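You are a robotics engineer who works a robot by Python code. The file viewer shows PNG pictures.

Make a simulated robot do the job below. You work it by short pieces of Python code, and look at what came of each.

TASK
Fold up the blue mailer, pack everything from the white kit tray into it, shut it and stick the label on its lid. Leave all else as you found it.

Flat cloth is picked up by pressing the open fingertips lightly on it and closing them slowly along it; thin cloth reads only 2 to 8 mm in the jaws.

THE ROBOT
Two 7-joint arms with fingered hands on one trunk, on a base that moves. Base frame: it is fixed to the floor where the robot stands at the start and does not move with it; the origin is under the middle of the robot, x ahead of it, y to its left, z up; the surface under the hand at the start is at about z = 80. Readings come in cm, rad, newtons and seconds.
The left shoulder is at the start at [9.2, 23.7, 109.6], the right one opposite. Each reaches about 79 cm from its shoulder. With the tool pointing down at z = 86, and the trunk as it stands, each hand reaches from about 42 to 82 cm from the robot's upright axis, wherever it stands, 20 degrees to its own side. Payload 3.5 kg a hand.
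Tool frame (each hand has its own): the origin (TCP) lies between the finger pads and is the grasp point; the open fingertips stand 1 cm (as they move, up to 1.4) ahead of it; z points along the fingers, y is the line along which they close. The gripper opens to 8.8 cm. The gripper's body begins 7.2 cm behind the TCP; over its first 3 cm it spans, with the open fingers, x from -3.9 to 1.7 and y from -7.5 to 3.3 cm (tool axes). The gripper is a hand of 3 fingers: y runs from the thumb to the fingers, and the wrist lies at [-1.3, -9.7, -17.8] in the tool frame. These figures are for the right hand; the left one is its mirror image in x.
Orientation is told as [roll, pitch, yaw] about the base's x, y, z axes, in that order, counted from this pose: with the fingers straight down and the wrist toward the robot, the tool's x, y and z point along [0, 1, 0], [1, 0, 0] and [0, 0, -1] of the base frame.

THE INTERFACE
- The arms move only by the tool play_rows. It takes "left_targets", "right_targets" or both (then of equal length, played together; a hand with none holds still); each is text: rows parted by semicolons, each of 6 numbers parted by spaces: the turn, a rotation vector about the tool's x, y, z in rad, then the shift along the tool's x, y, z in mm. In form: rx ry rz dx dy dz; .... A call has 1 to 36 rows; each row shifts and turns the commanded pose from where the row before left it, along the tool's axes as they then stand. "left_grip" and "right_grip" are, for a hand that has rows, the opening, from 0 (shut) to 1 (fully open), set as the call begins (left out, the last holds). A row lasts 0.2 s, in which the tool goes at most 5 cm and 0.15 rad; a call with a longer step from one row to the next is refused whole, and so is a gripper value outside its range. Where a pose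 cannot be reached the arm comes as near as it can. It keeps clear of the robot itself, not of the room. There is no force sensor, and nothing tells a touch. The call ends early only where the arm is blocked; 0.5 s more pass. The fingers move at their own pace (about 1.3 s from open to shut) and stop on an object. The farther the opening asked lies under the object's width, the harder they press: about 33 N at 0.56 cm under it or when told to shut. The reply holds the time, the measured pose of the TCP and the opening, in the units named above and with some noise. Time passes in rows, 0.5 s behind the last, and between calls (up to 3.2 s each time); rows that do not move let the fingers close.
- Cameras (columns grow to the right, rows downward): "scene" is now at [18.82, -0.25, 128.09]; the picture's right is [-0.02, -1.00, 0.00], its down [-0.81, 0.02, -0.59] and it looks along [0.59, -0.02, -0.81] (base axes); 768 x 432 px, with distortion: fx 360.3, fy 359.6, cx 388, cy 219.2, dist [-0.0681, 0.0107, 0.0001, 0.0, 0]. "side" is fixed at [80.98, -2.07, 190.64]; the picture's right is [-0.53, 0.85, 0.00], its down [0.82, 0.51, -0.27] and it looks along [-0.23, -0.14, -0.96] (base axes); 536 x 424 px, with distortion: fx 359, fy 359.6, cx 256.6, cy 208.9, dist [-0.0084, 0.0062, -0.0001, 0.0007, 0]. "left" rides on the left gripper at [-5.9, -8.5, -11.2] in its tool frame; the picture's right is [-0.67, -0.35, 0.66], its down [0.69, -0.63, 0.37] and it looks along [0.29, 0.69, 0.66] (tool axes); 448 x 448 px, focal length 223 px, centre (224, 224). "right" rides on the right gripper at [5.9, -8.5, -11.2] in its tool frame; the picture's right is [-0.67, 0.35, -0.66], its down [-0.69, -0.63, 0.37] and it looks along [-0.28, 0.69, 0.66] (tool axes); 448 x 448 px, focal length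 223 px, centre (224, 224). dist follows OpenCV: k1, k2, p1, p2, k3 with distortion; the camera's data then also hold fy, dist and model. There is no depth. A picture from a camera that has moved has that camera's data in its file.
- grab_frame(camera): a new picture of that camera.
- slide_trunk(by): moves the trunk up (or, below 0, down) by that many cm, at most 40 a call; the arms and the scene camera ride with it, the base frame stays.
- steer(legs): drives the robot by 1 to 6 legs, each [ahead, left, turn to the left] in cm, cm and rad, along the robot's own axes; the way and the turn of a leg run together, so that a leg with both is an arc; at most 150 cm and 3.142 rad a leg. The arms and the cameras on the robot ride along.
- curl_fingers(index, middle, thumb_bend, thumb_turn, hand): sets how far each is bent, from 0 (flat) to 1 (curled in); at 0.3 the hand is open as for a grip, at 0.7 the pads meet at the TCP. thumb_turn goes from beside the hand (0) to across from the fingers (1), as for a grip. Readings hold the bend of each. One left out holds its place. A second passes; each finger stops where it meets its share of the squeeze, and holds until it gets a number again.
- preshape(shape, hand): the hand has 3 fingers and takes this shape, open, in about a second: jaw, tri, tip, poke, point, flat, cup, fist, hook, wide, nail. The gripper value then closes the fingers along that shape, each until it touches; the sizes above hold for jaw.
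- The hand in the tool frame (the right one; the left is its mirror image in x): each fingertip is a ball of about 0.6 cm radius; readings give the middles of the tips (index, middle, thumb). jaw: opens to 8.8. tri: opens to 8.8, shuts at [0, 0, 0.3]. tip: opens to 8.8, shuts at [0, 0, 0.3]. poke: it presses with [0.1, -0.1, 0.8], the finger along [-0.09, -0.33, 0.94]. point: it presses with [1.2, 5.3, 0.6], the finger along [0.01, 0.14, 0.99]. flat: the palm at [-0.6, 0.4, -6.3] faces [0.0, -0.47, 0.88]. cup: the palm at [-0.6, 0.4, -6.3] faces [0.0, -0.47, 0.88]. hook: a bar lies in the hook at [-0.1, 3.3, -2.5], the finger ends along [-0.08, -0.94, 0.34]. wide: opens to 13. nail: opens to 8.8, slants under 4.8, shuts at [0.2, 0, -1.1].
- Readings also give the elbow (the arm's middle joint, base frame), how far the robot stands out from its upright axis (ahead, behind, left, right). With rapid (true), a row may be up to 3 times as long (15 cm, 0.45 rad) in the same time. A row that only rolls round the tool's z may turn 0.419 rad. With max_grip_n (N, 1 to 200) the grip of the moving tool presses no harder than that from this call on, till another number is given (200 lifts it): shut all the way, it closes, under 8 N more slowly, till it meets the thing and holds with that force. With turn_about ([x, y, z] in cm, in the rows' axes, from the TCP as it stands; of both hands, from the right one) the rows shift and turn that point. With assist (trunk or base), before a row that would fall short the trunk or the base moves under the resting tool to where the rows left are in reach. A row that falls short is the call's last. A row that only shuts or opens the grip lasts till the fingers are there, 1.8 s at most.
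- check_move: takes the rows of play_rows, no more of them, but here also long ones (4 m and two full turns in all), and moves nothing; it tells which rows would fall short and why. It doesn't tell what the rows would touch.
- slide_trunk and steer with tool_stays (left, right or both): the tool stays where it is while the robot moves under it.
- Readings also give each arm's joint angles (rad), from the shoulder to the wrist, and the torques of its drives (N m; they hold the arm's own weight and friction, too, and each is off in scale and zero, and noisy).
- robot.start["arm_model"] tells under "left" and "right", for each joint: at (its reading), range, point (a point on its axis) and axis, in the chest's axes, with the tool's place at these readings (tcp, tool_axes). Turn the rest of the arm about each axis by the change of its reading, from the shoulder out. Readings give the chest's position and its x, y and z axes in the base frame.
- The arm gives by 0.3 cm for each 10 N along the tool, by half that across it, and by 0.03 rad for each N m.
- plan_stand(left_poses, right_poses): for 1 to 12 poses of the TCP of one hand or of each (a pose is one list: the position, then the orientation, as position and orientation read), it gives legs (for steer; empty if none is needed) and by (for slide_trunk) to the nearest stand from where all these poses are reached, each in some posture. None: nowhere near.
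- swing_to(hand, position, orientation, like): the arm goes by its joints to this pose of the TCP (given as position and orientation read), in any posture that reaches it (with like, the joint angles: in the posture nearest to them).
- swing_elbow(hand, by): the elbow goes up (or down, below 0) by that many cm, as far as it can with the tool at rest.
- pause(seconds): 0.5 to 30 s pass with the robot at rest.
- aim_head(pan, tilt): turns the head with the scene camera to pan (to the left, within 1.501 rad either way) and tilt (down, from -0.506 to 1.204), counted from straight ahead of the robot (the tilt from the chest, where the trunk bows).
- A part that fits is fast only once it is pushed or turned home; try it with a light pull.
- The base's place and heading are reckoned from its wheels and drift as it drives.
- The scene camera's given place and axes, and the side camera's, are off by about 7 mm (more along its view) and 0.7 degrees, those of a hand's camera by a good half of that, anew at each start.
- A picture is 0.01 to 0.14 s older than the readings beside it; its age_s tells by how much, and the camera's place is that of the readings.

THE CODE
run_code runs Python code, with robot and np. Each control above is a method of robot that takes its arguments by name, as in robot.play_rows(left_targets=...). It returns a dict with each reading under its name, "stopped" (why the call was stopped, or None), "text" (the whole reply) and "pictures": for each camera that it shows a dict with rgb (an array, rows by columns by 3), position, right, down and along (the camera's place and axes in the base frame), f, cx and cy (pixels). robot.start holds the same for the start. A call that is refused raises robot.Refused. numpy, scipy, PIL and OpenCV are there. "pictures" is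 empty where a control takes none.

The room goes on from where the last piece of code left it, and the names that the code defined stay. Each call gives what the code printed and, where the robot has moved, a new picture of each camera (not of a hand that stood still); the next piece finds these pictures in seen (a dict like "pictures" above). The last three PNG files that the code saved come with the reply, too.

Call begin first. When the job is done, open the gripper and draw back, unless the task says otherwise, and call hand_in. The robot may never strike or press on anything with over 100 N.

Request:
begin()

```text
The code runs in /workdir/runs/start0.
time_s: 0.0
left_position: [52.94, 18.49, 100.92]
left_orientation: [-0.001, 0.001, 0.0]
left_gripper_width: 8.79
left_shape: jaw
left_bend: [0.3, 0.3, 0.3, 0.97]
left_fingertips: [[-0.51, 4.88, 0.18], [0.89, 5.01, 0.32], [0.05, -5.04, 0.1]]
left_joint angles: [1.197, 0.92, -0.438, 2.061, 1.815, -2.374, 1.862]
left_joint torques: [11.76, 4.77, 6.07, 1.33, -0.34, -0.08, 0.26]
left_elbow: [32.84, 41.48, 103.25]
right_position: [52.34, -24.76, 100.25]
right_orientation: [-0.001, 0.001, 0.001]
right_gripper_width: 8.75
right_shape: jaw
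right_bend: [0.3, 0.3, 0.3, 0.97]
right_fingertips: [[0.49, 4.94, 0.25], [-0.83, 5.04, 0.28], [0.0, -5.01, 0.15]]
right_joint angles: [1.623, 1.492, -1.155, 2.115, -2.311, 1.496, -2.48]
right_joint torques: [9.7, 3.8, 6.13, -1.98, -0.12, -0.14, -0.01]
right_elbow: [24.7, -48.74, 117.48]
trunk travel left (down, up): [-17.5, 28.0]
robot x, y, heading: [-0.38, 0.06, -0.001]
stands out: [59.3, 23.0, 48.9, 55.5]
chest position: [3.6, 0.03, 109.47]
chest axes: [[0.978, 0.0001, -0.2086], [0.0, 1.0, 0.0003], [0.2086, -0.0003, 0.978]]
head pan, tilt: [-0.024, 0.726]
at 0 s; pictures: scene, right, left, side
```

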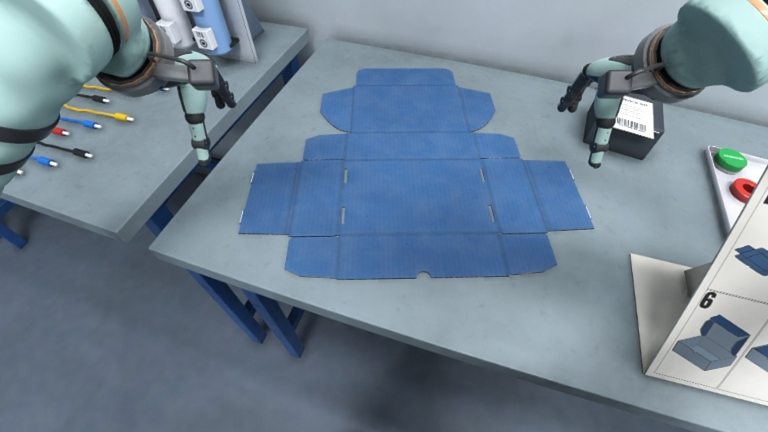

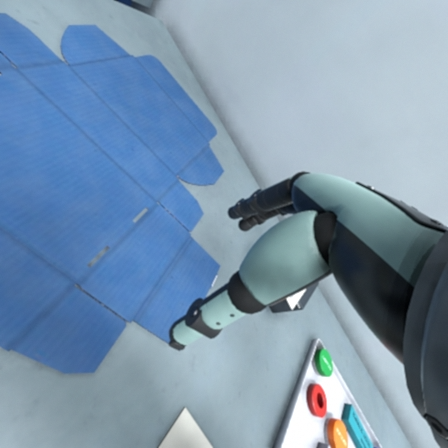

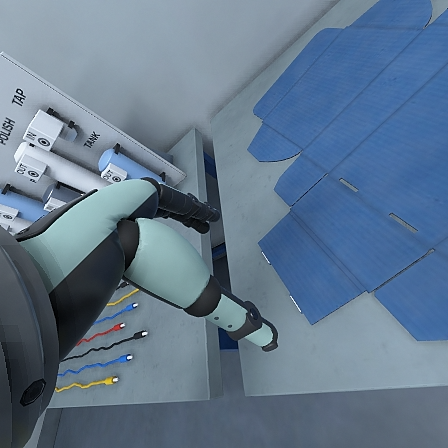

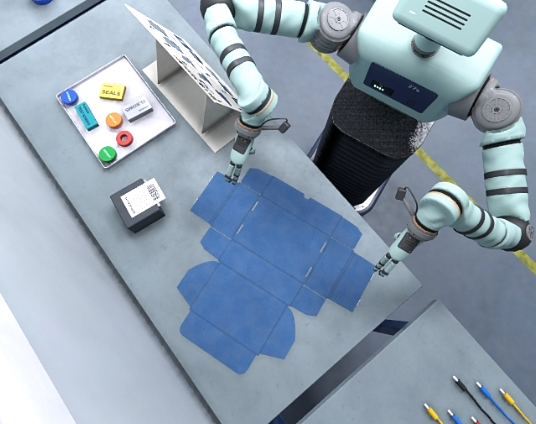

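```python
import os
print(robot.start.keys())
for k,v in robot.start.items():
    if k not in('pictures','text'): print(k, v)
for k,p in robot.start['pictures'].items():
    print(k, {a:(b if a!='rgb' else b.shape) for a,b in p.items()})
print(os.listdir('.'))
print([m for m in dir(robot) if not m.startswith('_')])
```

```text
dict_keys(['stopped', 'text', 'time_s', 'left_position', 'left_orientation', 'left_gripper_width', 'left_shape', 'left_bend', 'left_fingertips', 'left_joint angles', 'left_joint torques', 'left_elbow', 'right_position', 'right_orientation', 'right_gripper_width', 'right_shape', 'right_bend', 'right_fingertips', 'right_joint angles', 'right_joint torques', 'right_elbow', 'trunk travel left (down, up)', 'robot x, y, heading', 'stands out', 'chest position', 'chest axes', 'head pan, tilt', 'pictures', 'arm_model'])
stopped None
time_s 0.0
left_position [52.94, 18.49, 100.92]
left_orientation [-0.001, 0.001, 0.0]
left_gripper_width 8.79
left_shape jaw
left_bend [0.3, 0.3, 0.3, 0.97]
left_fingertips [[-0.51, 4.88, 0.18], [0.89, 5.01, 0.32], [0.05, -5.04, 0.1]]
left_joint angles [1.197, 0.92, -0.438, 2.061, 1.815, -2.374, 1.862]
left_joint torques [11.76, 4.77, 6.07, 1.33, -0.34, -0.08, 0.26]
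left_elbow [32.84, 41.48, 103.25]
right_position [52.34, -24.76, 100.25]
right_orientation [-0.001, 0.001, 0.001]
right_gripper_width 8.75
right_shape jaw
right_bend [0.3, 0.3, 0.3, 0.97]
right_fingertips [[0.49, 4.94, 0.25], [-0.83, 5.04, 0.28], [0.0, -5.01, 0.15]]
right_joint angles [1.623, 1.492, -1.155, 2.115, -2.311, 1.496, -2.48]
right_joint torques [9.7, 3.8, 6.13, -1.98, -0.12, -0.14, -0.01]
right_elbow [24.7, -48.74, 117.48]
trunk travel left (down, up) [-17.5, 28.0]
robot x, y, heading [-0.38, 0.06, -0.001]
stands out [59.3, 23.0, 48.9, 55.5]
chest position [3.6, 0.03, 109.47]
chest axes [[0.978, 0.0001, -0.2086], [0.0, 1.0, 0.0003], [0.2086, -0.0003, 0.978]]
head pan, tilt [-0.024, 0.726]
arm_model {'left': {'at': [1.19642, 0.91979, -0.43773, 2.06158, 1.81514, -2.37382, 1.86279], 'range': [[-1.15192, 2.96706], [-0.40143, 2.56563], [-2.56563, 2.56563], [0.03491, 2.51327], [-2.86234, 2.86234], [-2.86234, 2.86234], [-3.00197, 3.00197]], 'point': [[3.57, 17.33, 0.05], [5.42, 23.7, 1.26], [12.27, 29.51, 0.27], [29.86, 41.46, -0.26], [33.78, 35.13, 5.78], [36.4, 19.77, 17.41], [40.57, 19.77, 13.81]], 'axis': [[0.001, -0.9554, -0.2952], [0.3623, -0.2748, 0.8906], [-0.7581, -0.6428, 0.11], [0.3376, -0.5311, -0.7771], [-0.1348, 0.7898, -0.5983], [-0.9209, 0.2486, -0.3003], [-0.7565, 0.0, 0.6541]], 'slides': [False, False, False, False, False, False, False], 'tcp': [49.62, 18.5, 2.06], 'tool_axes': [[-0.0005, 1.0, -0.0006], [0.9776, 0.0006, 0.2105], [0.2105, -0.0005, -0.9776]]}, 'right': {'at': [1.62263, 1.49208, -1.15593, 2.11569, -2.31099, 1.49592, -2.48046], 'range': [[-1.15192, 2.96706], [-0.40143, 2.56563], [-2.56563, 2.56563], [0.03491, 2.51327], [-2.86234, 2.86234], [-2.86234, 2.86234], [-3.00197, 3.00197]], 'point': [[3.57, -17.27, 0.06], [5.55, -23.39, 2.07], [8.88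, -31.35, 4.73], [19.02, -48.63, 11.89], [25.89, -42.38, 14.3], [35.94, -25.93, 16.81], [40.1, -25.93, 13.21]], 'axis': [[-0.0012, -0.9552, 0.2958], [0.0553, -0.2954, -0.9538], [0.368, -0.882, 0.2945], [-0.4247, 0.1223, 0.897], [0.5166, 0.8465, 0.1292], [0.0311, 0.6833, -0.7295], [0.7568, -0.0003, -0.6536]], 'slides': [False, False, False, False, False, False, False], 'tcp': [49.16, -24.67, 1.47], 'tool_axes': [[0.0001, 1.0, -0.0003], [0.9775, 0.0, 0.2111], [0.2111, -0.0003, -0.9775]]}}
scene {'position': array([ 18.82,  -0.25, 128.09]), 'right': array([-0.0237, -0.9997,  0.0047]), 'down': array([-0.805 ,  0.0163, -0.593 ]), 'along': array([ 0.5928, -0.0179, -0.8052]), 'f': 360.3, 'cx': 388.0, 'cy': 219.2, 'fy': 359.6, 'dist': array([-0.0681,  0.0107,  0.0001,  0.    ,  0.    ]), 'model': 'radial', 'age_s': 0.047, 'rgb': (432, 768, 3)}
right {'position': array([ 43.86, -19.  , 111.49]), 'right': array([ 0.3485, -0.6708,  0.6547]), 'down': array([-0.6305, -0.6846, -0.3658]), 'along': array([ 0.6936, -0.2853, -0.6615]), 'f': 222.6, 'cx': 224.0, 'cy': 224.0, 'age_s': 0.027, 'rgb': (448, 448, 3)}
left {'position': array([ 44.52,  12.63, 112.11]), 'right': array([-0.3489, -0.6696, -0.6556]), 'down': array([-0.6302,  0.6854, -0.3647]), 'along': array([ 0.6936,  0.2859, -0.6611]), 'f': 222.6, 'cx': 224.0, 'cy': 224.0, 'age_s': 0.036, 'rgb': (448, 448, 3)}
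side {'position': array([ 80.98,  -2.07, 190.64]), 'right': array([-0.5297,  0.8482,  0.    ]), 'down': array([ 0.8175,  0.5105, -0.2664]), 'along': array([-0.226 , -0.1411, -0.9639]), 'f': 359.0, 'cx': 256.6, 'cy': 208.9, 'fy': 359.6, 'dist': array([-0.0084,  0.0062, -0.0001,  0.0007,  0.    ]), 'model': 'radial', 'age_s': 0.019, 'rgb': (424, 536, 3)}
['now.json', '.link', '.new', '.mark', '.shown', 'printed.txt', 'pics']
['Refused', 'start']
at 0 s; pictures: none, as the robot has not moved
```

```python
import cv2, numpy as np
from PIL import Image
from scipy.spatial.transform import Rotation as Rot
np.set_printoptions(precision=2, suppress=True, linewidth=160)
def save(img,name,scale=1,crop=None):
    a = img['rgb'] if isinstance(img,dict) else img
    if crop: a=a[crop[1]:crop[3],crop[0]:crop[2]]
    if scale!=1: a=cv2.resize(a,None,fx=scale,fy=scale,interpolation=cv2.INTER_CUBIC)
    Image.fromarray(np.ascontiguousarray(a)).save(name)
def K(p):
    return np.array([[p['f'],0,p['cx']],[0,p.get('fy',p['f']),p['cy']],[0,0,1.]]), np.array(p.get('dist',np.zeros(5)),float)
def ray(p,u,v):
    k,d=K(p)
    x,y=cv2.undistortPointsIter(np.array([[[u,v]]],float),k,d,None,None,(3,50,1e-9))[0,0]
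    r=x*np.array(p['right'])+y*np.array(p['down'])+np.array(p['along'])
    return np.array(p['position'],float), r/np.linalg.norm(r)
def onz(p,u,v,z=80):
    o,r=ray(p,u,v); return o+r*(z-o[2])/r[2]
def proj(p,P):
    P=np.atleast_2d(np.array(P,float))-p['position']
    c=np.stack([P@p['right'],P@p['down'],P@p['along']],1)
    k,d=K(p)
    x=c[:,0]/c[:,2]; y=c[:,1]/c[:,2]; r2=x*x+y*y
    s=1+d[0]*r2+d[1]*r2*r2+d[4]*r2**3
    xd=x*s+2*d[2]*x*y+d[3]*(r2+2*x*x); yd=y*s+d[2]*(r2+2*y*y)+2*d[3]*x*y
    return np.stack([k[0,0]*xd+k[0,2],k[1,1]*yd+k[1,2]],1)
def tri(obs):
    A=np.zeros((3,3));b=np.zeros(3)
    for p,u,v in obs:
        o,r=ray(p,u,v); M=np.eye(3)-np.outer(r,r); A+=M;b+=M@o
    X=np.linalg.solve(A,b)
    return X,[float(np.linalg.norm(np.cross(X-ray(p,u,v)[0],ray(p,u,v)[1]))) for p,u,v in obs]
S0=robot.start['pictures']
r=robot.aim_head(pan=-0.9,tilt=0.65)
print(r['text'])
print(r['pictures'].keys())
p=robot.grab_frame(camera='scene')
print(p.keys())
```

```text
time_s: 1.6
left_position: [52.9, 18.49, 100.9]
left_orientation: [-0.001, 0.002, 0.0]
left_gripper_width: 8.79
left_shape: jaw
left_bend: [0.3, 0.3, 0.3, 0.97]
left_fingertips: [[-0.51, 4.88, 0.18], [0.89, 5.01, 0.32], [0.05, -5.04, 0.1]]
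left_joint angles: [1.197, 0.922, -0.438, 2.063, 1.817, -2.374, 1.864]
left_joint torques: [12.0, 4.54, 6.0, 1.34, -0.36, -0.1, 0.27]
left_elbow: [32.79, 41.5, 103.11]
right_position: [52.35, -24.79, 100.26]
right_orientation: [-0.001, 0.001, 0.001]
right_gripper_width: 8.75
right_shape: jaw
right_bend: [0.3, 0.3, 0.3, 0.97]
right_fingertips: [[0.49, 4.94, 0.25], [-0.83, 5.04, 0.28], [0.0, -5.01, 0.15]]
right_joint angles: [1.623, 1.492, -1.155, 2.114, -2.309, 1.496, -2.482]
right_joint torques: [9.59, 3.71, 6.15, -1.56, -0.11, -0.15, -0.02]
right_elbow: [24.7, -48.74, 117.48]
trunk travel left (down, up): [-17.5, 28.0]
robot x, y, heading: [-0.38, 0.06, -0.001]
stands out: [59.3, 23.0, 48.9, 55.5]
chest position: [3.6, 0.02, 109.47]
chest axes: [[0.978, 0.0001, -0.2086], [0.0, 1.0, 0.0003], [0.2086, -0.0003, 0.978]]
head pan, tilt: [-0.899, 0.651]
dict_keys([])
dict_keys(['stopped', 'text', 'taken', 'pictures'])
at 2 s; pictures: scene, side
```

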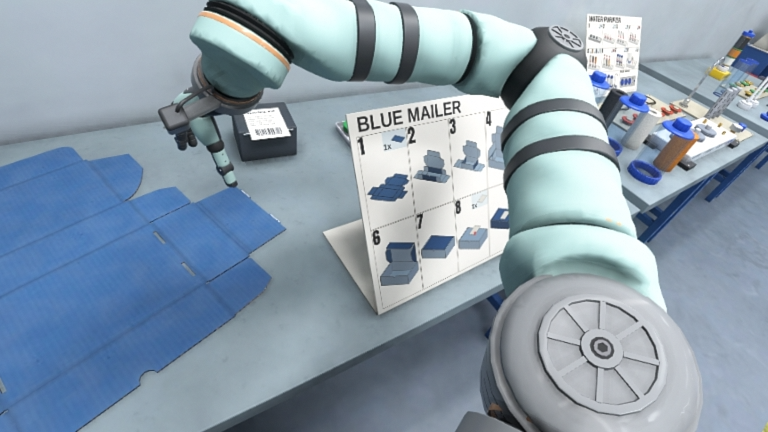

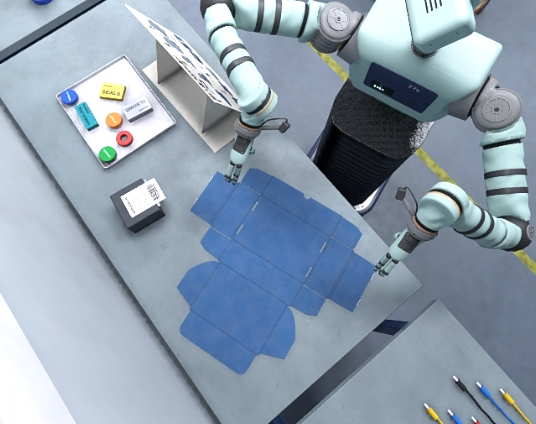

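```python
save(S0['scene'],'a.png',3,(220,50,620,300))
save(S0['side'],'b.png',4,(160,150,400,390))
save(seen['scene'],'c.png',4,(330,80,530,320))
```

```text
at 2 s; pictures: a.png, b.png, c.png
```

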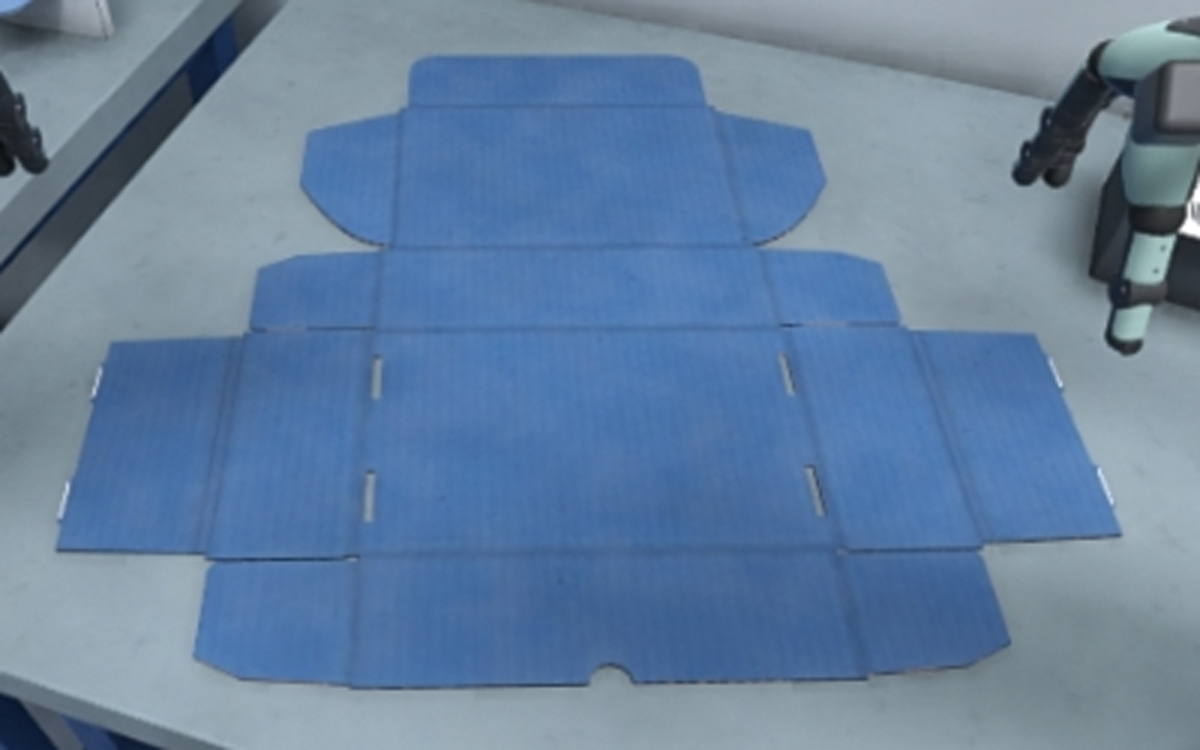

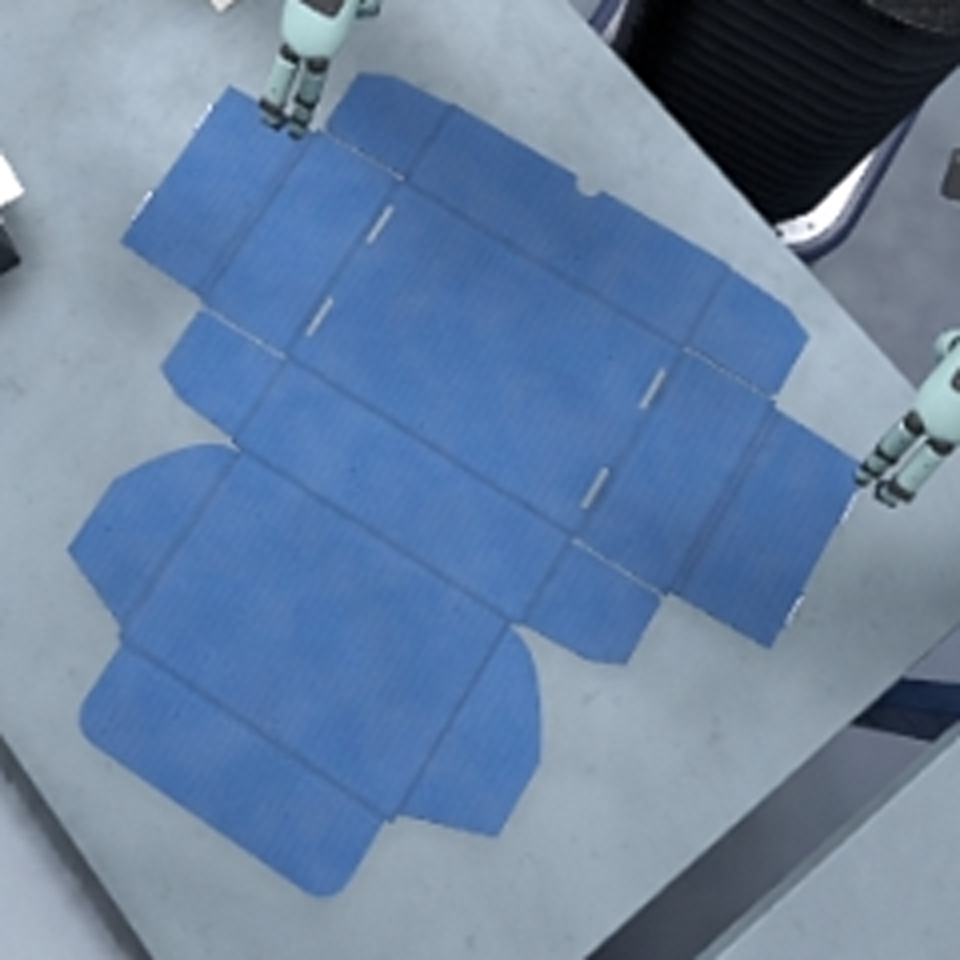

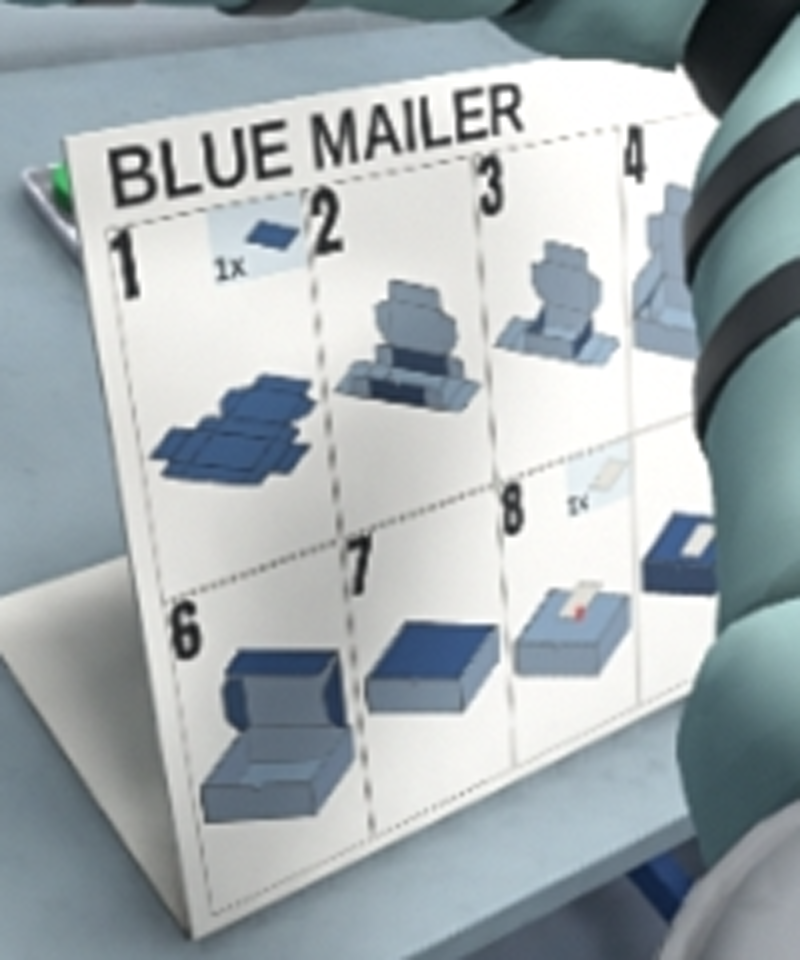

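```python
sc=S0['scene']; sd=S0['side']
def A(u,v): return (220+(u+.5)/3-.5, 50+(v+.5)/3-.5)
def B(u,v): return (160+(u+.5)/4-.5,150+(v+.5)/4-.5)
pts={'floorFL':((358,558),(686,349)),'floorFR':((840,551),(404,178)),'floorBL':((374,328),(575,541)),'floorBR':((782,325),(286,357)),
'frontL':((350,687),(728,265)),'frontR':((868,678),(453,104)),
'innerLF':((57,550),(862,462)),'innerLB':((111,342),(772,647)),'innerRF':((1122,536),(231,87)),'innerRB':((1035,334),(122,241)),
'outLF':((207,558),(775,402)),'outLB':((247,334),(668,595)),'outRF':((980,548),(322,130)),'outRB':((905,328),(205,305)),
'backL':((384,248),(520,622)),'backR':((757,247),(236,445)),'lidL':((403,108),(392,820)),'lidR':((712,107),(121,636)),
'earFL':((194,656),(808,336)),'earBR':((882,264),(162,368)),'earBL':((259,269),(626,663)),'wingL':((308,132),(498,835)),'wingR':((809,129),(68,550)),'wingL2':((301,186),(541,762)),'wingR2':((826,182),(115,484))}
for k,(a,b) in pts.items():
    X,e=tri([(sc,*A(*a)),(sd,*B(*b))])
    print(k.ljust(8),X,np.round(e,2),' scene@80',onz(sc,*A(*a),80.2)[:2],' side@80',onz(sd,*B(*b),80.2)[:2])
print('tuck',onz(sc,*A(430,57),80.2),onz(sc,*A(680,57),80.2))
print('table',onz(sc,149,249),onz(sc,325,38),onz(sc,760,432),onz(sc,767,120))
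for u,v in [(69,96),(86,116),(112,92),(114,120),(137,109),(124,138),(108,155),(140,200),(57,95),(117,55),(176,123),(107,168),(143,70),(215,152),(125,5)]:
    print((u,v),onz(sd,u,v,81))
```

```text
floorFL  [50.58  6.39 80.77] [0.12 0.12]  scene@80 [50.96  6.59]  side@80 [50.43  6.31]
floorFR  [ 50.45 -19.37  80.78] [0.29 0.29]  scene@80 [ 50.87 -19.31]  side@80 [ 50.21 -19.75]
floorBL  [67.81  6.38 80.75] [0.13 0.13]  scene@80 [68.38  6.59]  side@80 [67.75  6.3 ]
floorBR  [ 67.66 -19.4   80.74] [0.36 0.36]  scene@80 [ 68.22 -19.24]  side@80 [ 67.51 -19.85]
frontL   [42.95  6.14 80.94] [0.32 0.32]  scene@80 [43.32  6.56]  side@80 [42.74  5.87]
frontR   [ 42.95 -19.31  80.63] [0.32 0.32]  scene@80 [ 43.21 -19.15]  side@80 [ 42.69 -19.69]
innerLF  [51.14 22.1  81.17] [0.35 0.35]  scene@80 [51.79 22.94]  side@80 [50.99 21.97]
innerLB  [66.75 22.5  81.  ] [0.17 0.17]  scene@80 [67.57 23.07]  side@80 [66.69 22.51]
innerRF  [ 51.29 -35.58  80.45] [0.29 0.29]  scene@80 [ 51.5  -35.44]  side@80 [ 51.08 -35.94]
innerRB  [ 66.79 -35.57  80.69] [0.34 0.34]  scene@80 [ 67.29 -35.55]  side@80 [ 66.6  -36.06]
outLF    [50.6  14.24 80.97] [0.2 0.2]  scene@80 [51.12 14.68]  side@80 [50.43 14.16]
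outLB    [67.53 14.25 80.69] [0.15 0.15]  scene@80 [68.04 14.55]  side@80 [67.49 14.17]
outRF    [ 50.53 -27.16  80.69] [0.32 0.32]  scene@80 [ 50.89 -27.09]  side@80 [ 50.26 -27.58]
outRB    [ 67.53 -27.21  80.54] [0.24 0.24]  scene@80 [ 67.88 -27.14]  side@80 [ 67.42 -27.53]
backL    [75.05  5.96 81.03] [0.23 0.23]  scene@80 [76.05  6.31]  side@80 [75.02  5.78]
backR    [ 75.35 -19.05  80.56] [0.27 0.27]  scene@80 [ 75.78 -18.9 ]  side@80 [ 75.28 -19.37]
lidL     [91.66  5.24 80.72] [0.3 0.3]  scene@80 [92.48  5.6 ]  side@80 [91.72  4.97]
lidR     [ 91.58 -18.38  80.7 ] [0.35 0.35]  scene@80 [ 92.32 -18.21]  side@80 [ 91.58 -18.8 ]
earFL    [44.71 14.01 81.1 ] [0.23 0.23]  scene@80 [45.18 14.52]  side@80 [44.47 13.92]
earBR    [ 73.47 -27.17  80.67] [0.29 0.29]  scene@80 [ 74.   -27.12]  side@80 [ 73.36 -27.57]
earBL    [73.41 14.06 80.83] [0.25 0.25]  scene@80 [74.15 14.51]  side@80 [73.4 13.9]
wingL    [88.47 12.15 80.9 ] [0.29 0.29]  scene@80 [89.53 12.63]  side@80 [88.55 11.94]
wingR    [ 88.6  -25.28  80.79] [0.35 0.35]  scene@80 [ 89.43 -25.22]  side@80 [ 88.57 -25.75]
wingL2   [82.64 12.25 80.44] [0.22 0.22]  scene@80 [82.96 12.54]  side@80 [82.66 12.07]
wingR2   [ 82.69 -25.3   80.37] [0.22 0.22]  scene@80 [ 82.91 -25.15]  side@80 [ 82.64 -25.56]
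tuck [99.67  3.67 80.2 ] [ 99.45 -16.62  80.2 ]
table [49.07 37.09 80.  ] [115.77  14.33  80.  ] [ 20.69 -46.37  80.  ] [ 80.99 -89.6   80.  ]
(69, 96) [ 55.36 -95.09  81.  ]
(86, 116) [ 58.29 -85.08  81.  ]
(112, 92) [ 46.18 -83.32  81.  ]
(114, 120) [ 54.41 -75.98  81.  ]
(137, 109) [ 46.89 -71.86  81.  ]
(124, 138) [ 57.95 -68.95  81.  ]
(108, 155) [ 65.67 -69.67  81.  ]
(140, 200) [ 72.51 -51.28  81.  ]
(57, 95) [ 57.27 -98.91  81.  ]
(117, 55) [ 33.22 -91.24  81.  ]
(176, 123) [ 44.15 -57.35  81.  ]
(107, 168) [ 69.48 -67.08  81.  ]
(143, 70) [ 33.3  -79.49  81.  ]
(215, 152) [ 46.01 -40.17  81.  ]
(125, 5) [  14.05 -102.41   81.  ]
at 2 s; pictures: none, as the robot has not moved
```

```python
R0=np.array([[0,1,0],[1,0,0],[0,0,-1.]]).T
def rpy2R(o): return Rot.from_euler('xyz',o).as_matrix()@R0
def R2rpy(R): return Rot.from_matrix(R@R0.T).as_euler('xyz')
ST={'r':r}
LOG=[]
def upd(r):
    ST['r']=r; LOG.append({k:v for k,v in r.items() if k not in('pictures','text')})
    if r.get('stopped'): print('STOPPED:',r['stopped'])
    return r
def pose(h,r=None):
    r=r or ST['r']; return np.array(r[h+'_position'],float), rpy2R(r[h+'_orientation'])
def tips(h,r=None):
    r=r or ST['r']; p,R=pose(h,r); return p+np.array(r[h+'_fingertips'])@R.T
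def show(h=None):
    r=ST['r']
    for hh in ([h] if h else ['left','right']):
        print(hh,'pos',np.array(r[hh+'_position']),'rpy',np.round(np.degrees(r[hh+'_orientation']),1),'w',r[hh+'_gripper_width'],r[hh+'_shape'],r[hh+'_bend'],'\n   q',r[hh+'_joint angles'],'elb',r[hh+'_elbow'],'\n   tips',tips(hh).round(2).tolist())
    print('t',r['time_s'],'base',r['robot x, y, heading'],'chest',r['chest position'])
def grab(c): return robot.grab_frame(camera=c)['pictures'][c]
r=upd(robot.swing_elbow(hand='right',by=12))
show()
save(grab('scene'),'a.png',4,(330,80,590,320))
```

```text
left pos [ 52.93  18.5  100.91] rpy [-0.1  0.1  0. ] w 8.79 jaw [0.3, 0.3, 0.3, 0.97] 
   q [1.199, 0.922, -0.438, 2.061, 1.819, -2.377, 1.866] elb [32.85, 41.53, 103.09] 
   tips [[57.81, 17.99, 100.72], [57.94, 19.39, 100.58], [47.89, 18.55, 100.82]]
right pos [ 52.35 -24.72 100.27] rpy [0.1 0.1 0.1] w 8.76 jaw [0.3, 0.3, 0.3, 0.97] 
   q [2.587, 1.4, -2.356, 2.105, -2.009, 0.942, -2.164] elb [22.28, -44.24, 128.93] 
   tips [[57.29, -24.22, 100.02], [57.39, -25.54, 99.98], [47.34, -24.72, 100.13]]
t 3.3 base [-0.38, 0.06, -0.001] chest [3.63, 0.04, 109.42]
at 3 s; pictures: scene, side, a.png
```

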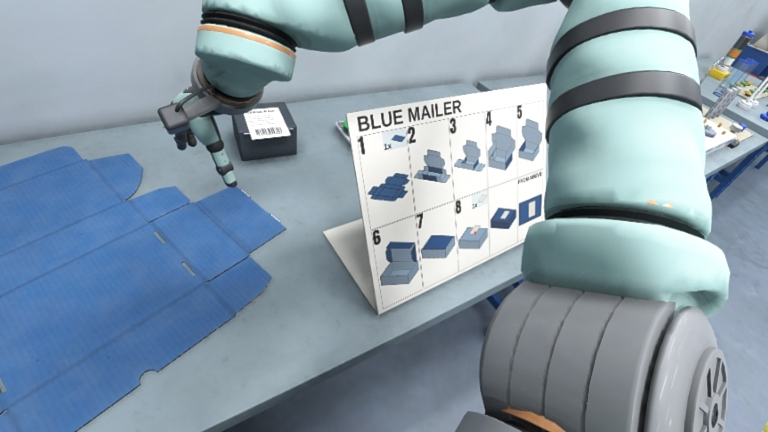

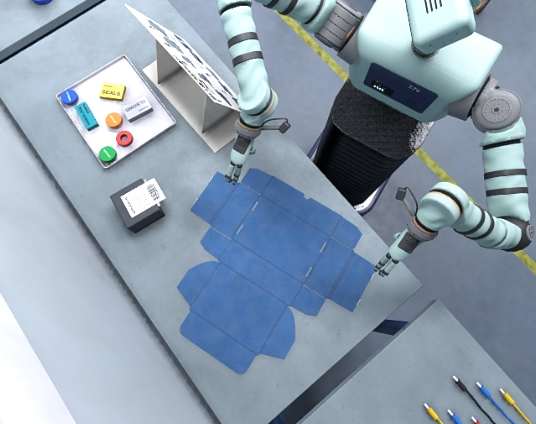

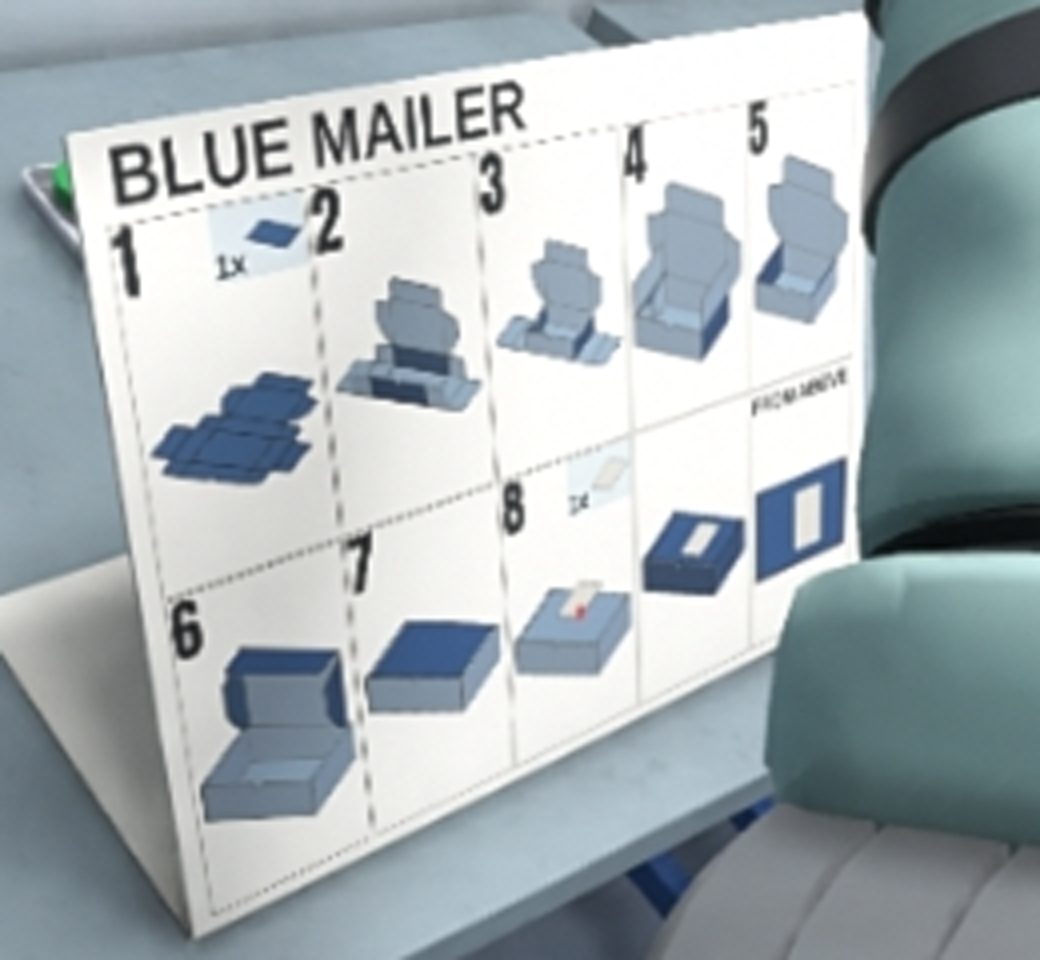

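```python
from scipy.spatial.transform import Slerp
CMD={}
def sync(h=None):
    for hh in ([h] if h else ['left','right']): CMD[hh]=pose(hh)
def interp(a,b,n):
    (p0,Ra),(p1,Rb)=a,b
    w=Rot.from_matrix(Ra.T@Rb).as_rotvec()
    return [(p0+(p1-p0)*t, Ra@Rot.from_rotvec(w*t).as_matrix()) for t in np.arange(1,n+1)/n]
def nsteps(a,b,step,astep):
    return max(1,int(np.ceil(np.linalg.norm(b[0]-a[0])/step-1e-6)),int(np.ceil(np.linalg.norm(Rot.from_matrix(a[1].T@b[1]).as_rotvec())/astep-1e-6)))
def norm_wp(w,last):
    if w is None: return last
    if isinstance(w,tuple) and len(w)==2:
        return (np.array(w[0],float), last[1] if w[1] is None else np.array(w[1]))
    return (np.array(w,float),last[1])
def plan(left=None,right=None,step=2.5,astep=0.12,start=None):
    W={h:w for h,w in (('left',left),('right',right)) if w is not None}
    n=max(len(w) for w in W.values())
    cur={h:(start or CMD)[h] for h in W}; out={h:[] for h in W}
    for i in range(n):
        tg={h:norm_wp(W[h][i] if i<len(W[h]) else None,cur[h]) for h in W}
        k=max(nsteps(cur[h],tg[h],step,astep) for h in W)
        for h in W: out[h]+=interp(cur[h],tg[h],k); cur[h]=tg[h]
    return out
def rows(start,seq):
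    s=[];p,R=start
    for q,Q in seq:
        w=Rot.from_matrix(R.T@Q).as_rotvec(); d=R.T@(q-p)*10
        s.append('%.5f %.5f %.5f %.3f %.3f %.3f'%(*w,*d)); p,R=q,Q
    return '; '.join(s)
def move(left=None,right=None,step=2.5,astep=0.12,lg=None,rg=None,quiet=False,**kw):
    P=plan(left,right,step,astep); n=len(next(iter(P.values())))
    for i in range(0,n,36):
        a=dict(kw)
        for h in P: a[h+'_targets']=rows(CMD[h],P[h][i:i+36])
        if i==0:
            if lg is not None: a['left_grip']=lg
            if rg is not None: a['right_grip']=rg
        r=upd(robot.play_rows(**a))
        if r.get('stopped'):
            for h in P: sync(h)
            print(r['text'][:400]); return r
        for h in P: CMD[h]=P[h][i:i+36][-1]
    if not quiet:
        for h in P:
            p,R=pose(h); print(h,'at',p,'err',p-CMD[h][0],'rot err',np.degrees(Rot.from_matrix(R@CMD[h][1].T).as_rotvec()).round(1),'w',r[h+'_gripper_width'])
    return r
def check(left=None,right=None,step=4.5,astep=0.14):
    P=plan(left,right,step,astep); n=len(next(iter(P.values())))
    if n>36: P=plan(left,right,100,3)
    r=robot.check_move(**{h+'_targets':rows(CMD[h],P[h]) for h in P}); print(r['text']); return r
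def E(r=0,p=0,y=0): return rpy2R(np.radians([r,p,y]))
def mosaic(ims,name,cols=2,scale=1):
    ims=[i['rgb'] if isinstance(i,dict) else i for i in ims]
    H=max(i.shape[0] for i in ims);W=max(i.shape[1] for i in ims)
    rws=(len(ims)+cols-1)//cols
    M=np.zeros((H*rws,W*cols,3),np.uint8)
    for k,i in enumerate(ims): M[k//cols*H:k//cols*H+i.shape[0],k%cols*W:k%cols*W+i.shape[1]]=i
    save(M,name,scale)
upd(robot.swing_elbow(hand='right',by=-10))
upd(robot.aim_head(pan=0,tilt=0.70))
sync()
r=move(right=[([52,-12,100],E(0,0,60))])
print(r['text'])
upd(robot.preshape(shape='nail',hand='right'))
show('right')
```

```text
right at [ 52.06 -15.93 100.36] err [ 0.06 -3.93  0.36] rot err [  0.1   0.2 -19.5] w 8.76
time_s: 8.9
left_position: [52.99, 18.44, 100.96]
left_orientation: [-0.001, 0.001, 0.0]
left_gripper_width: 8.79
left_shape: jaw
left_bend: [0.3, 0.3, 0.3, 0.97]
left_fingertips: [[-0.51, 4.88, 0.18], [0.89, 5.01, 0.32], [0.05, -5.04, 0.1]]
left_joint angles: [1.204, 0.923, -0.438, 2.063, 1.827, -2.381, 1.871]
left_joint torques: [11.85, 4.83, 6.07, 1.25, -0.35, -0.08, 0.23]
left_elbow: [32.9, 41.71, 102.94]
right_position: [52.06, -15.93, 100.36]
right_orientation: [0.004, 0.0, 0.707]
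right_gripper_width: 8.76
right_shape: jaw
right_bend: [0.3, 0.3, 0.3, 0.97]
right_fingertips: [[0.49, 4.94, 0.25], [-0.83, 5.04, 0.28], [0.0, -5.01, 0.15]]
right_joint angles: [2.145, 1.381, -1.787, 2.009, -1.648, 0.859, -2.998]
right_joint torques: [10.65, 1.44, 6.24, -2.39, 0.17, -0.19, 0.0]
right_elbow: [26.67, -44.76, 123.42]
right hand out of reach, approached as far as the arm can: row 7 (row 7: joint 7 at its end (1 is at the shoulder); short by 1.3 cm and 0.105 rad)
right joints allow a turn about the tool's z of: [6.109, 0.0]
trunk travel left (down, up): [-17.5, 28.0]
robot x, y, heading: [-0.38, 0.06, -0.001]
stands out: [59.3, 23.0, 48.9, 52.2]
chest position: [3.71, -0.05, 109.19]
chest axes: [[0.9774, 0.0, -0.2112], [0.0, 1.0, 0.0002], [0.2112, -0.0002, 0.9774]]
head pan, tilt: [-0.002, 0.7]
right pos [ 52.07 -15.92 100.35] rpy [ 0.2 -0.1 40.6] w 8.6 nail [0.31, 0.9, 0.33, 0.97] 
   q [2.145, 1.381, -1.787, 2.009, -1.648, 0.859, -2.998] elb [26.67, -44.76, 123.42] 
   tips [[55.74, -12.85, 100.04], [52.33, -16.6, 103.98], [48.27, -19.18, 100.19]]
t 9.8 base [-0.38, 0.06, -0.001] chest [3.72, -0.04, 109.19]
at 10 s; pictures: scene, right, side
```

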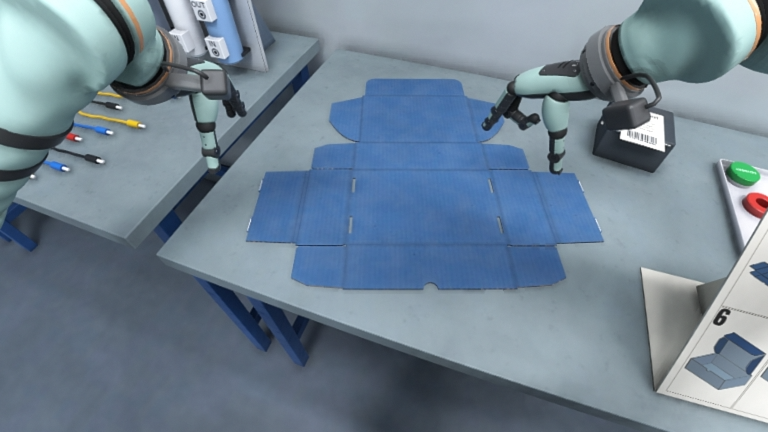

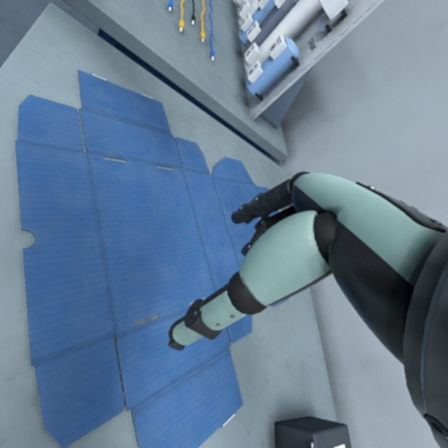

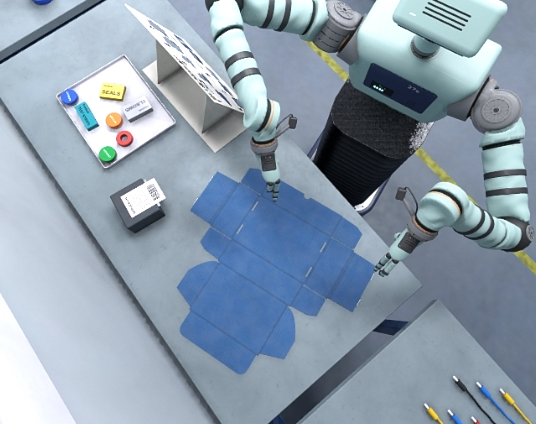

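```python
AM=robot.start['arm_model']
def rod(a,t):
    Kx=np.array([[0,-a[2],a[1]],[a[2],0,-a[0]],[-a[1],a[0],0]]); return np.eye(3)+np.sin(t)*Kx+(1-np.cos(t))*Kx@Kx
MD={}
for h in AM:
    m=AM[h]; ax=np.array(m['axis']); ax/=np.linalg.norm(ax,axis=1)[:,None]
    U,_,Vt=np.linalg.svd(np.array(m['tool_axes']).T)
    MD[h]=dict(at=np.array(m['at']),lo=np.array(m['range'])[:,0],hi=np.array(m['range'])[:,1],pt=np.array(m['point']),ax=ax,tcp=np.array(m['tcp']),R=U@Vt)
def chest(r=None):
    r=r or ST['r']; return np.array(r['chest position']),np.array(r['chest axes']).T
def fk(h,q,ch=None,full=False):
    m=MD[h]; c,C=ch or chest(); R=C.copy(); t=c.copy(); P=[];Ax=[]
    for i in range(7):
        P.append(R@m['pt'][i]+t); Ax.append(R@m['ax'][i])
        Ri=rod(m['ax'][i],q[i]-m['at'][i]); t=t+R@(m['pt'][i]-Ri@m['pt'][i]); R=R@Ri
    p=R@m['tcp']+t; Rt=R@m['R']
    return (p,Rt,np.array(P),np.array(Ax)) if full else (p,Rt)
def logR(R):
    return Rot.from_matrix(R).as_rotvec()
def ik(h,p,R,q0,ch=None,it=60,center=0.0):
    m=MD[h]; q=np.array(q0,float); mid=(m['lo']+m['hi'])/2; hw=(m['hi']-m['lo'])/2
    for k in range(it):
        a,Ra,P,Ax=fk(h,q,ch,True)
        e=np.r_[(p-a)/30,logR(R@Ra.T)]
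        if np.linalg.norm(e)<2e-4 and (center==0 or k>it//2): break
        J=np.vstack([np.cross(Ax,a-P).T/30,Ax.T])
        Jp=J.T@np.linalg.inv(J@J.T+1e-4*np.eye(6))
        dq=Jp@e
        if center and k<it//2:
            x=(q-mid)/hw; dq+=(np.eye(7)-Jp@J)@(-center*x**5)
        s=np.abs(dq).max()
        if s>0.4: dq*=0.4/s
        q=np.clip(q+dq,m['lo'],m['hi'])
    a,Ra=fk(h,q,ch)
    return q,np.linalg.norm(p-a)+30*np.linalg.norm(logR(R@Ra.T))
def margin(h,q): m=MD[h]; return float(np.minimum(q-m['lo'],m['hi']-q).min())
def Q(h): return np.array(ST['r'][h+'_joint angles'])
for h in ('left','right'):
    a,Ra,P,Ax=fk(h,Q(h),None,True); print(h,a,pose(h)[0],np.degrees(logR(Ra@pose(h)[1].T)));print(P)
    print((P-a)@Ra, Ax[6]@Ra)
r=robot.play_rows(right_targets='0 0 0 0 0 0',right_grip=0.45);upd(r);show('right');print(r['right_fingertips'])
save(r['pictures']['right'],'a.png',4,(150,170,330,360))
save(r['pictures']['scene'],'b.png',5,(460,30,660,200))
```

```text
left [ 52.57  18.45 101.01] [ 53.01  18.45 100.95] [ 0.07 -0.13  0.02]
[[  7.22  17.29 108.49]
 [  9.29  23.66 109.29]
 [ 15.8   29.47 106.94]
 [ 32.91  41.43 102.86]
 [ 37.96  35.09 107.96]
 [ 42.87  19.7  118.79]
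 [ 46.19  19.71 114.4 ]]
[[ -1.14 -45.35  -7.49]
 [  5.23 -43.27  -8.3 ]
 [ 11.04 -36.77  -5.94]
 [ 22.99 -19.66  -1.85]
 [ 16.65 -14.6   -6.96]
 [  1.27  -9.69 -17.79]
 [  1.27  -6.37 -13.39]] [-0.  -0.6 -0.8]
right [ 51.71 -15.92 100.62] [ 52.07 -15.92 100.35] [-0.03 -0.28 -0.05]
[[  7.22 -17.31 108.49]
 [  9.47 -23.14 111.02]
 [ 13.91 -30.07 114.74]
 [ 26.71 -44.73 123.32]
 [ 34.18 -38.77 122.44]
 [ 45.11 -23.22 118.36]
 [ 47.63 -21.06 113.98]]
[[ 27.87 -34.66  -8.04]
 [ 21.98 -36.74 -10.57]
 [ 13.83 -37.85 -14.29]
 [ -5.65 -37.63 -22.86]
 [ -5.98 -28.08 -21.94]
 [ -1.27  -9.68 -17.78]
 [ -1.26  -6.38 -13.39]] [-0.   0.6  0.8]
right pos [ 52.07 -15.93 100.35] rpy [ 0.2 -0.1 40.6] w 3.63 nail [0.66, 0.94, 0.41, 1.0] 
   q [2.145, 1.381, -1.787, 2.009, -1.648, 0.859, -2.998] elb [26.67, -44.76, 123.42] 
   tips [[53.74, -14.39, 101.59], [52.29, -16.61, 104.43], [50.28, -17.33, 101.61]]
t 11.3 base [-0.38, 0.06, -0.001] chest [3.72, -0.04, 109.19]
[[0.08, 2.27, -1.24], [-0.65, -0.27, -4.08], [0.11, -2.27, -1.26]]
Traceback (most recent call last):
  File "code7", line 43, in <module>
    save(r['pictures']['right'],'a.png',4,(150,170,330,360))
         ~~~~~~~~~~~~~^^^^^^^^^
KeyError: 'right'
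at 11 s; pictures: scene, right, side
```

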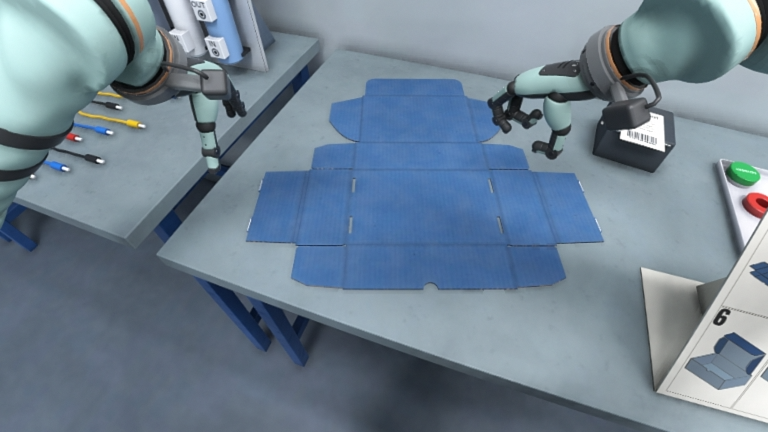

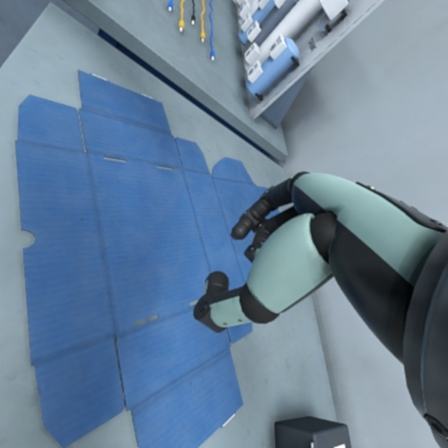

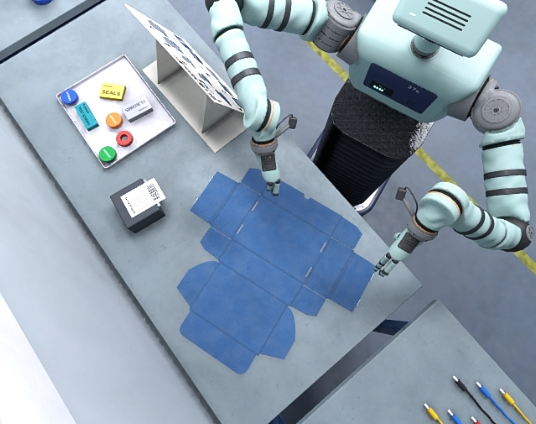

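```python
save(seen['right'],'a.png',5,(170,170,330,360))
save(seen['scene'],'b.png',6,(470,50,620,180))
print(r['text'])
```

```text
time_s: 11.3
left_position: [53.01, 18.45, 100.95]
left_orientation: [-0.001, 0.002, 0.0]
left_gripper_width: 8.79
left_shape: jaw
left_bend: [0.3, 0.3, 0.3, 0.97]
left_fingertips: [[-0.51, 4.88, 0.18], [0.89, 5.01, 0.32], [0.05, -5.04, 0.1]]
left_joint angles: [1.204, 0.923, -0.438, 2.063, 1.827, -2.381, 1.871]
left_joint torques: [12.07, 4.5, 5.79, 1.33, -0.36, -0.12, 0.3]
left_elbow: [32.9, 41.71, 102.94]
right_position: [52.07, -15.93, 100.35]
right_orientation: [0.003, -0.001, 0.709]
right_gripper_width: 3.63
right_shape: nail
right_bend: [0.66, 0.94, 0.41, 1.0]
right_fingertips: [[0.08, 2.27, -1.24], [-0.65, -0.27, -4.08], [0.11, -2.27, -1.26]]
right_joint angles: [2.145, 1.381, -1.787, 2.009, -1.648, 0.859, -2.998]
right_joint torques: [10.42, 1.13, 5.83, -2.06, 0.17, -0.2, 0.0]
right_elbow: [26.67, -44.76, 123.42]
right joints allow a turn about the tool's z of: [6.109, 0.0]
trunk travel left (down, up): [-17.5, 28.0]
robot x, y, heading: [-0.38, 0.06, -0.001]
stands out: [59.3, 23.0, 48.9, 52.2]
chest position: [3.72, -0.04, 109.19]
chest axes: [[0.9774, 0.0, -0.2113], [0.0, 1.0, 0.0001], [0.2113, -0.0001, 0.9774]]
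head pan, tilt: [-0.002, 0.7]
at 11 s; pictures: a.png, b.png
```

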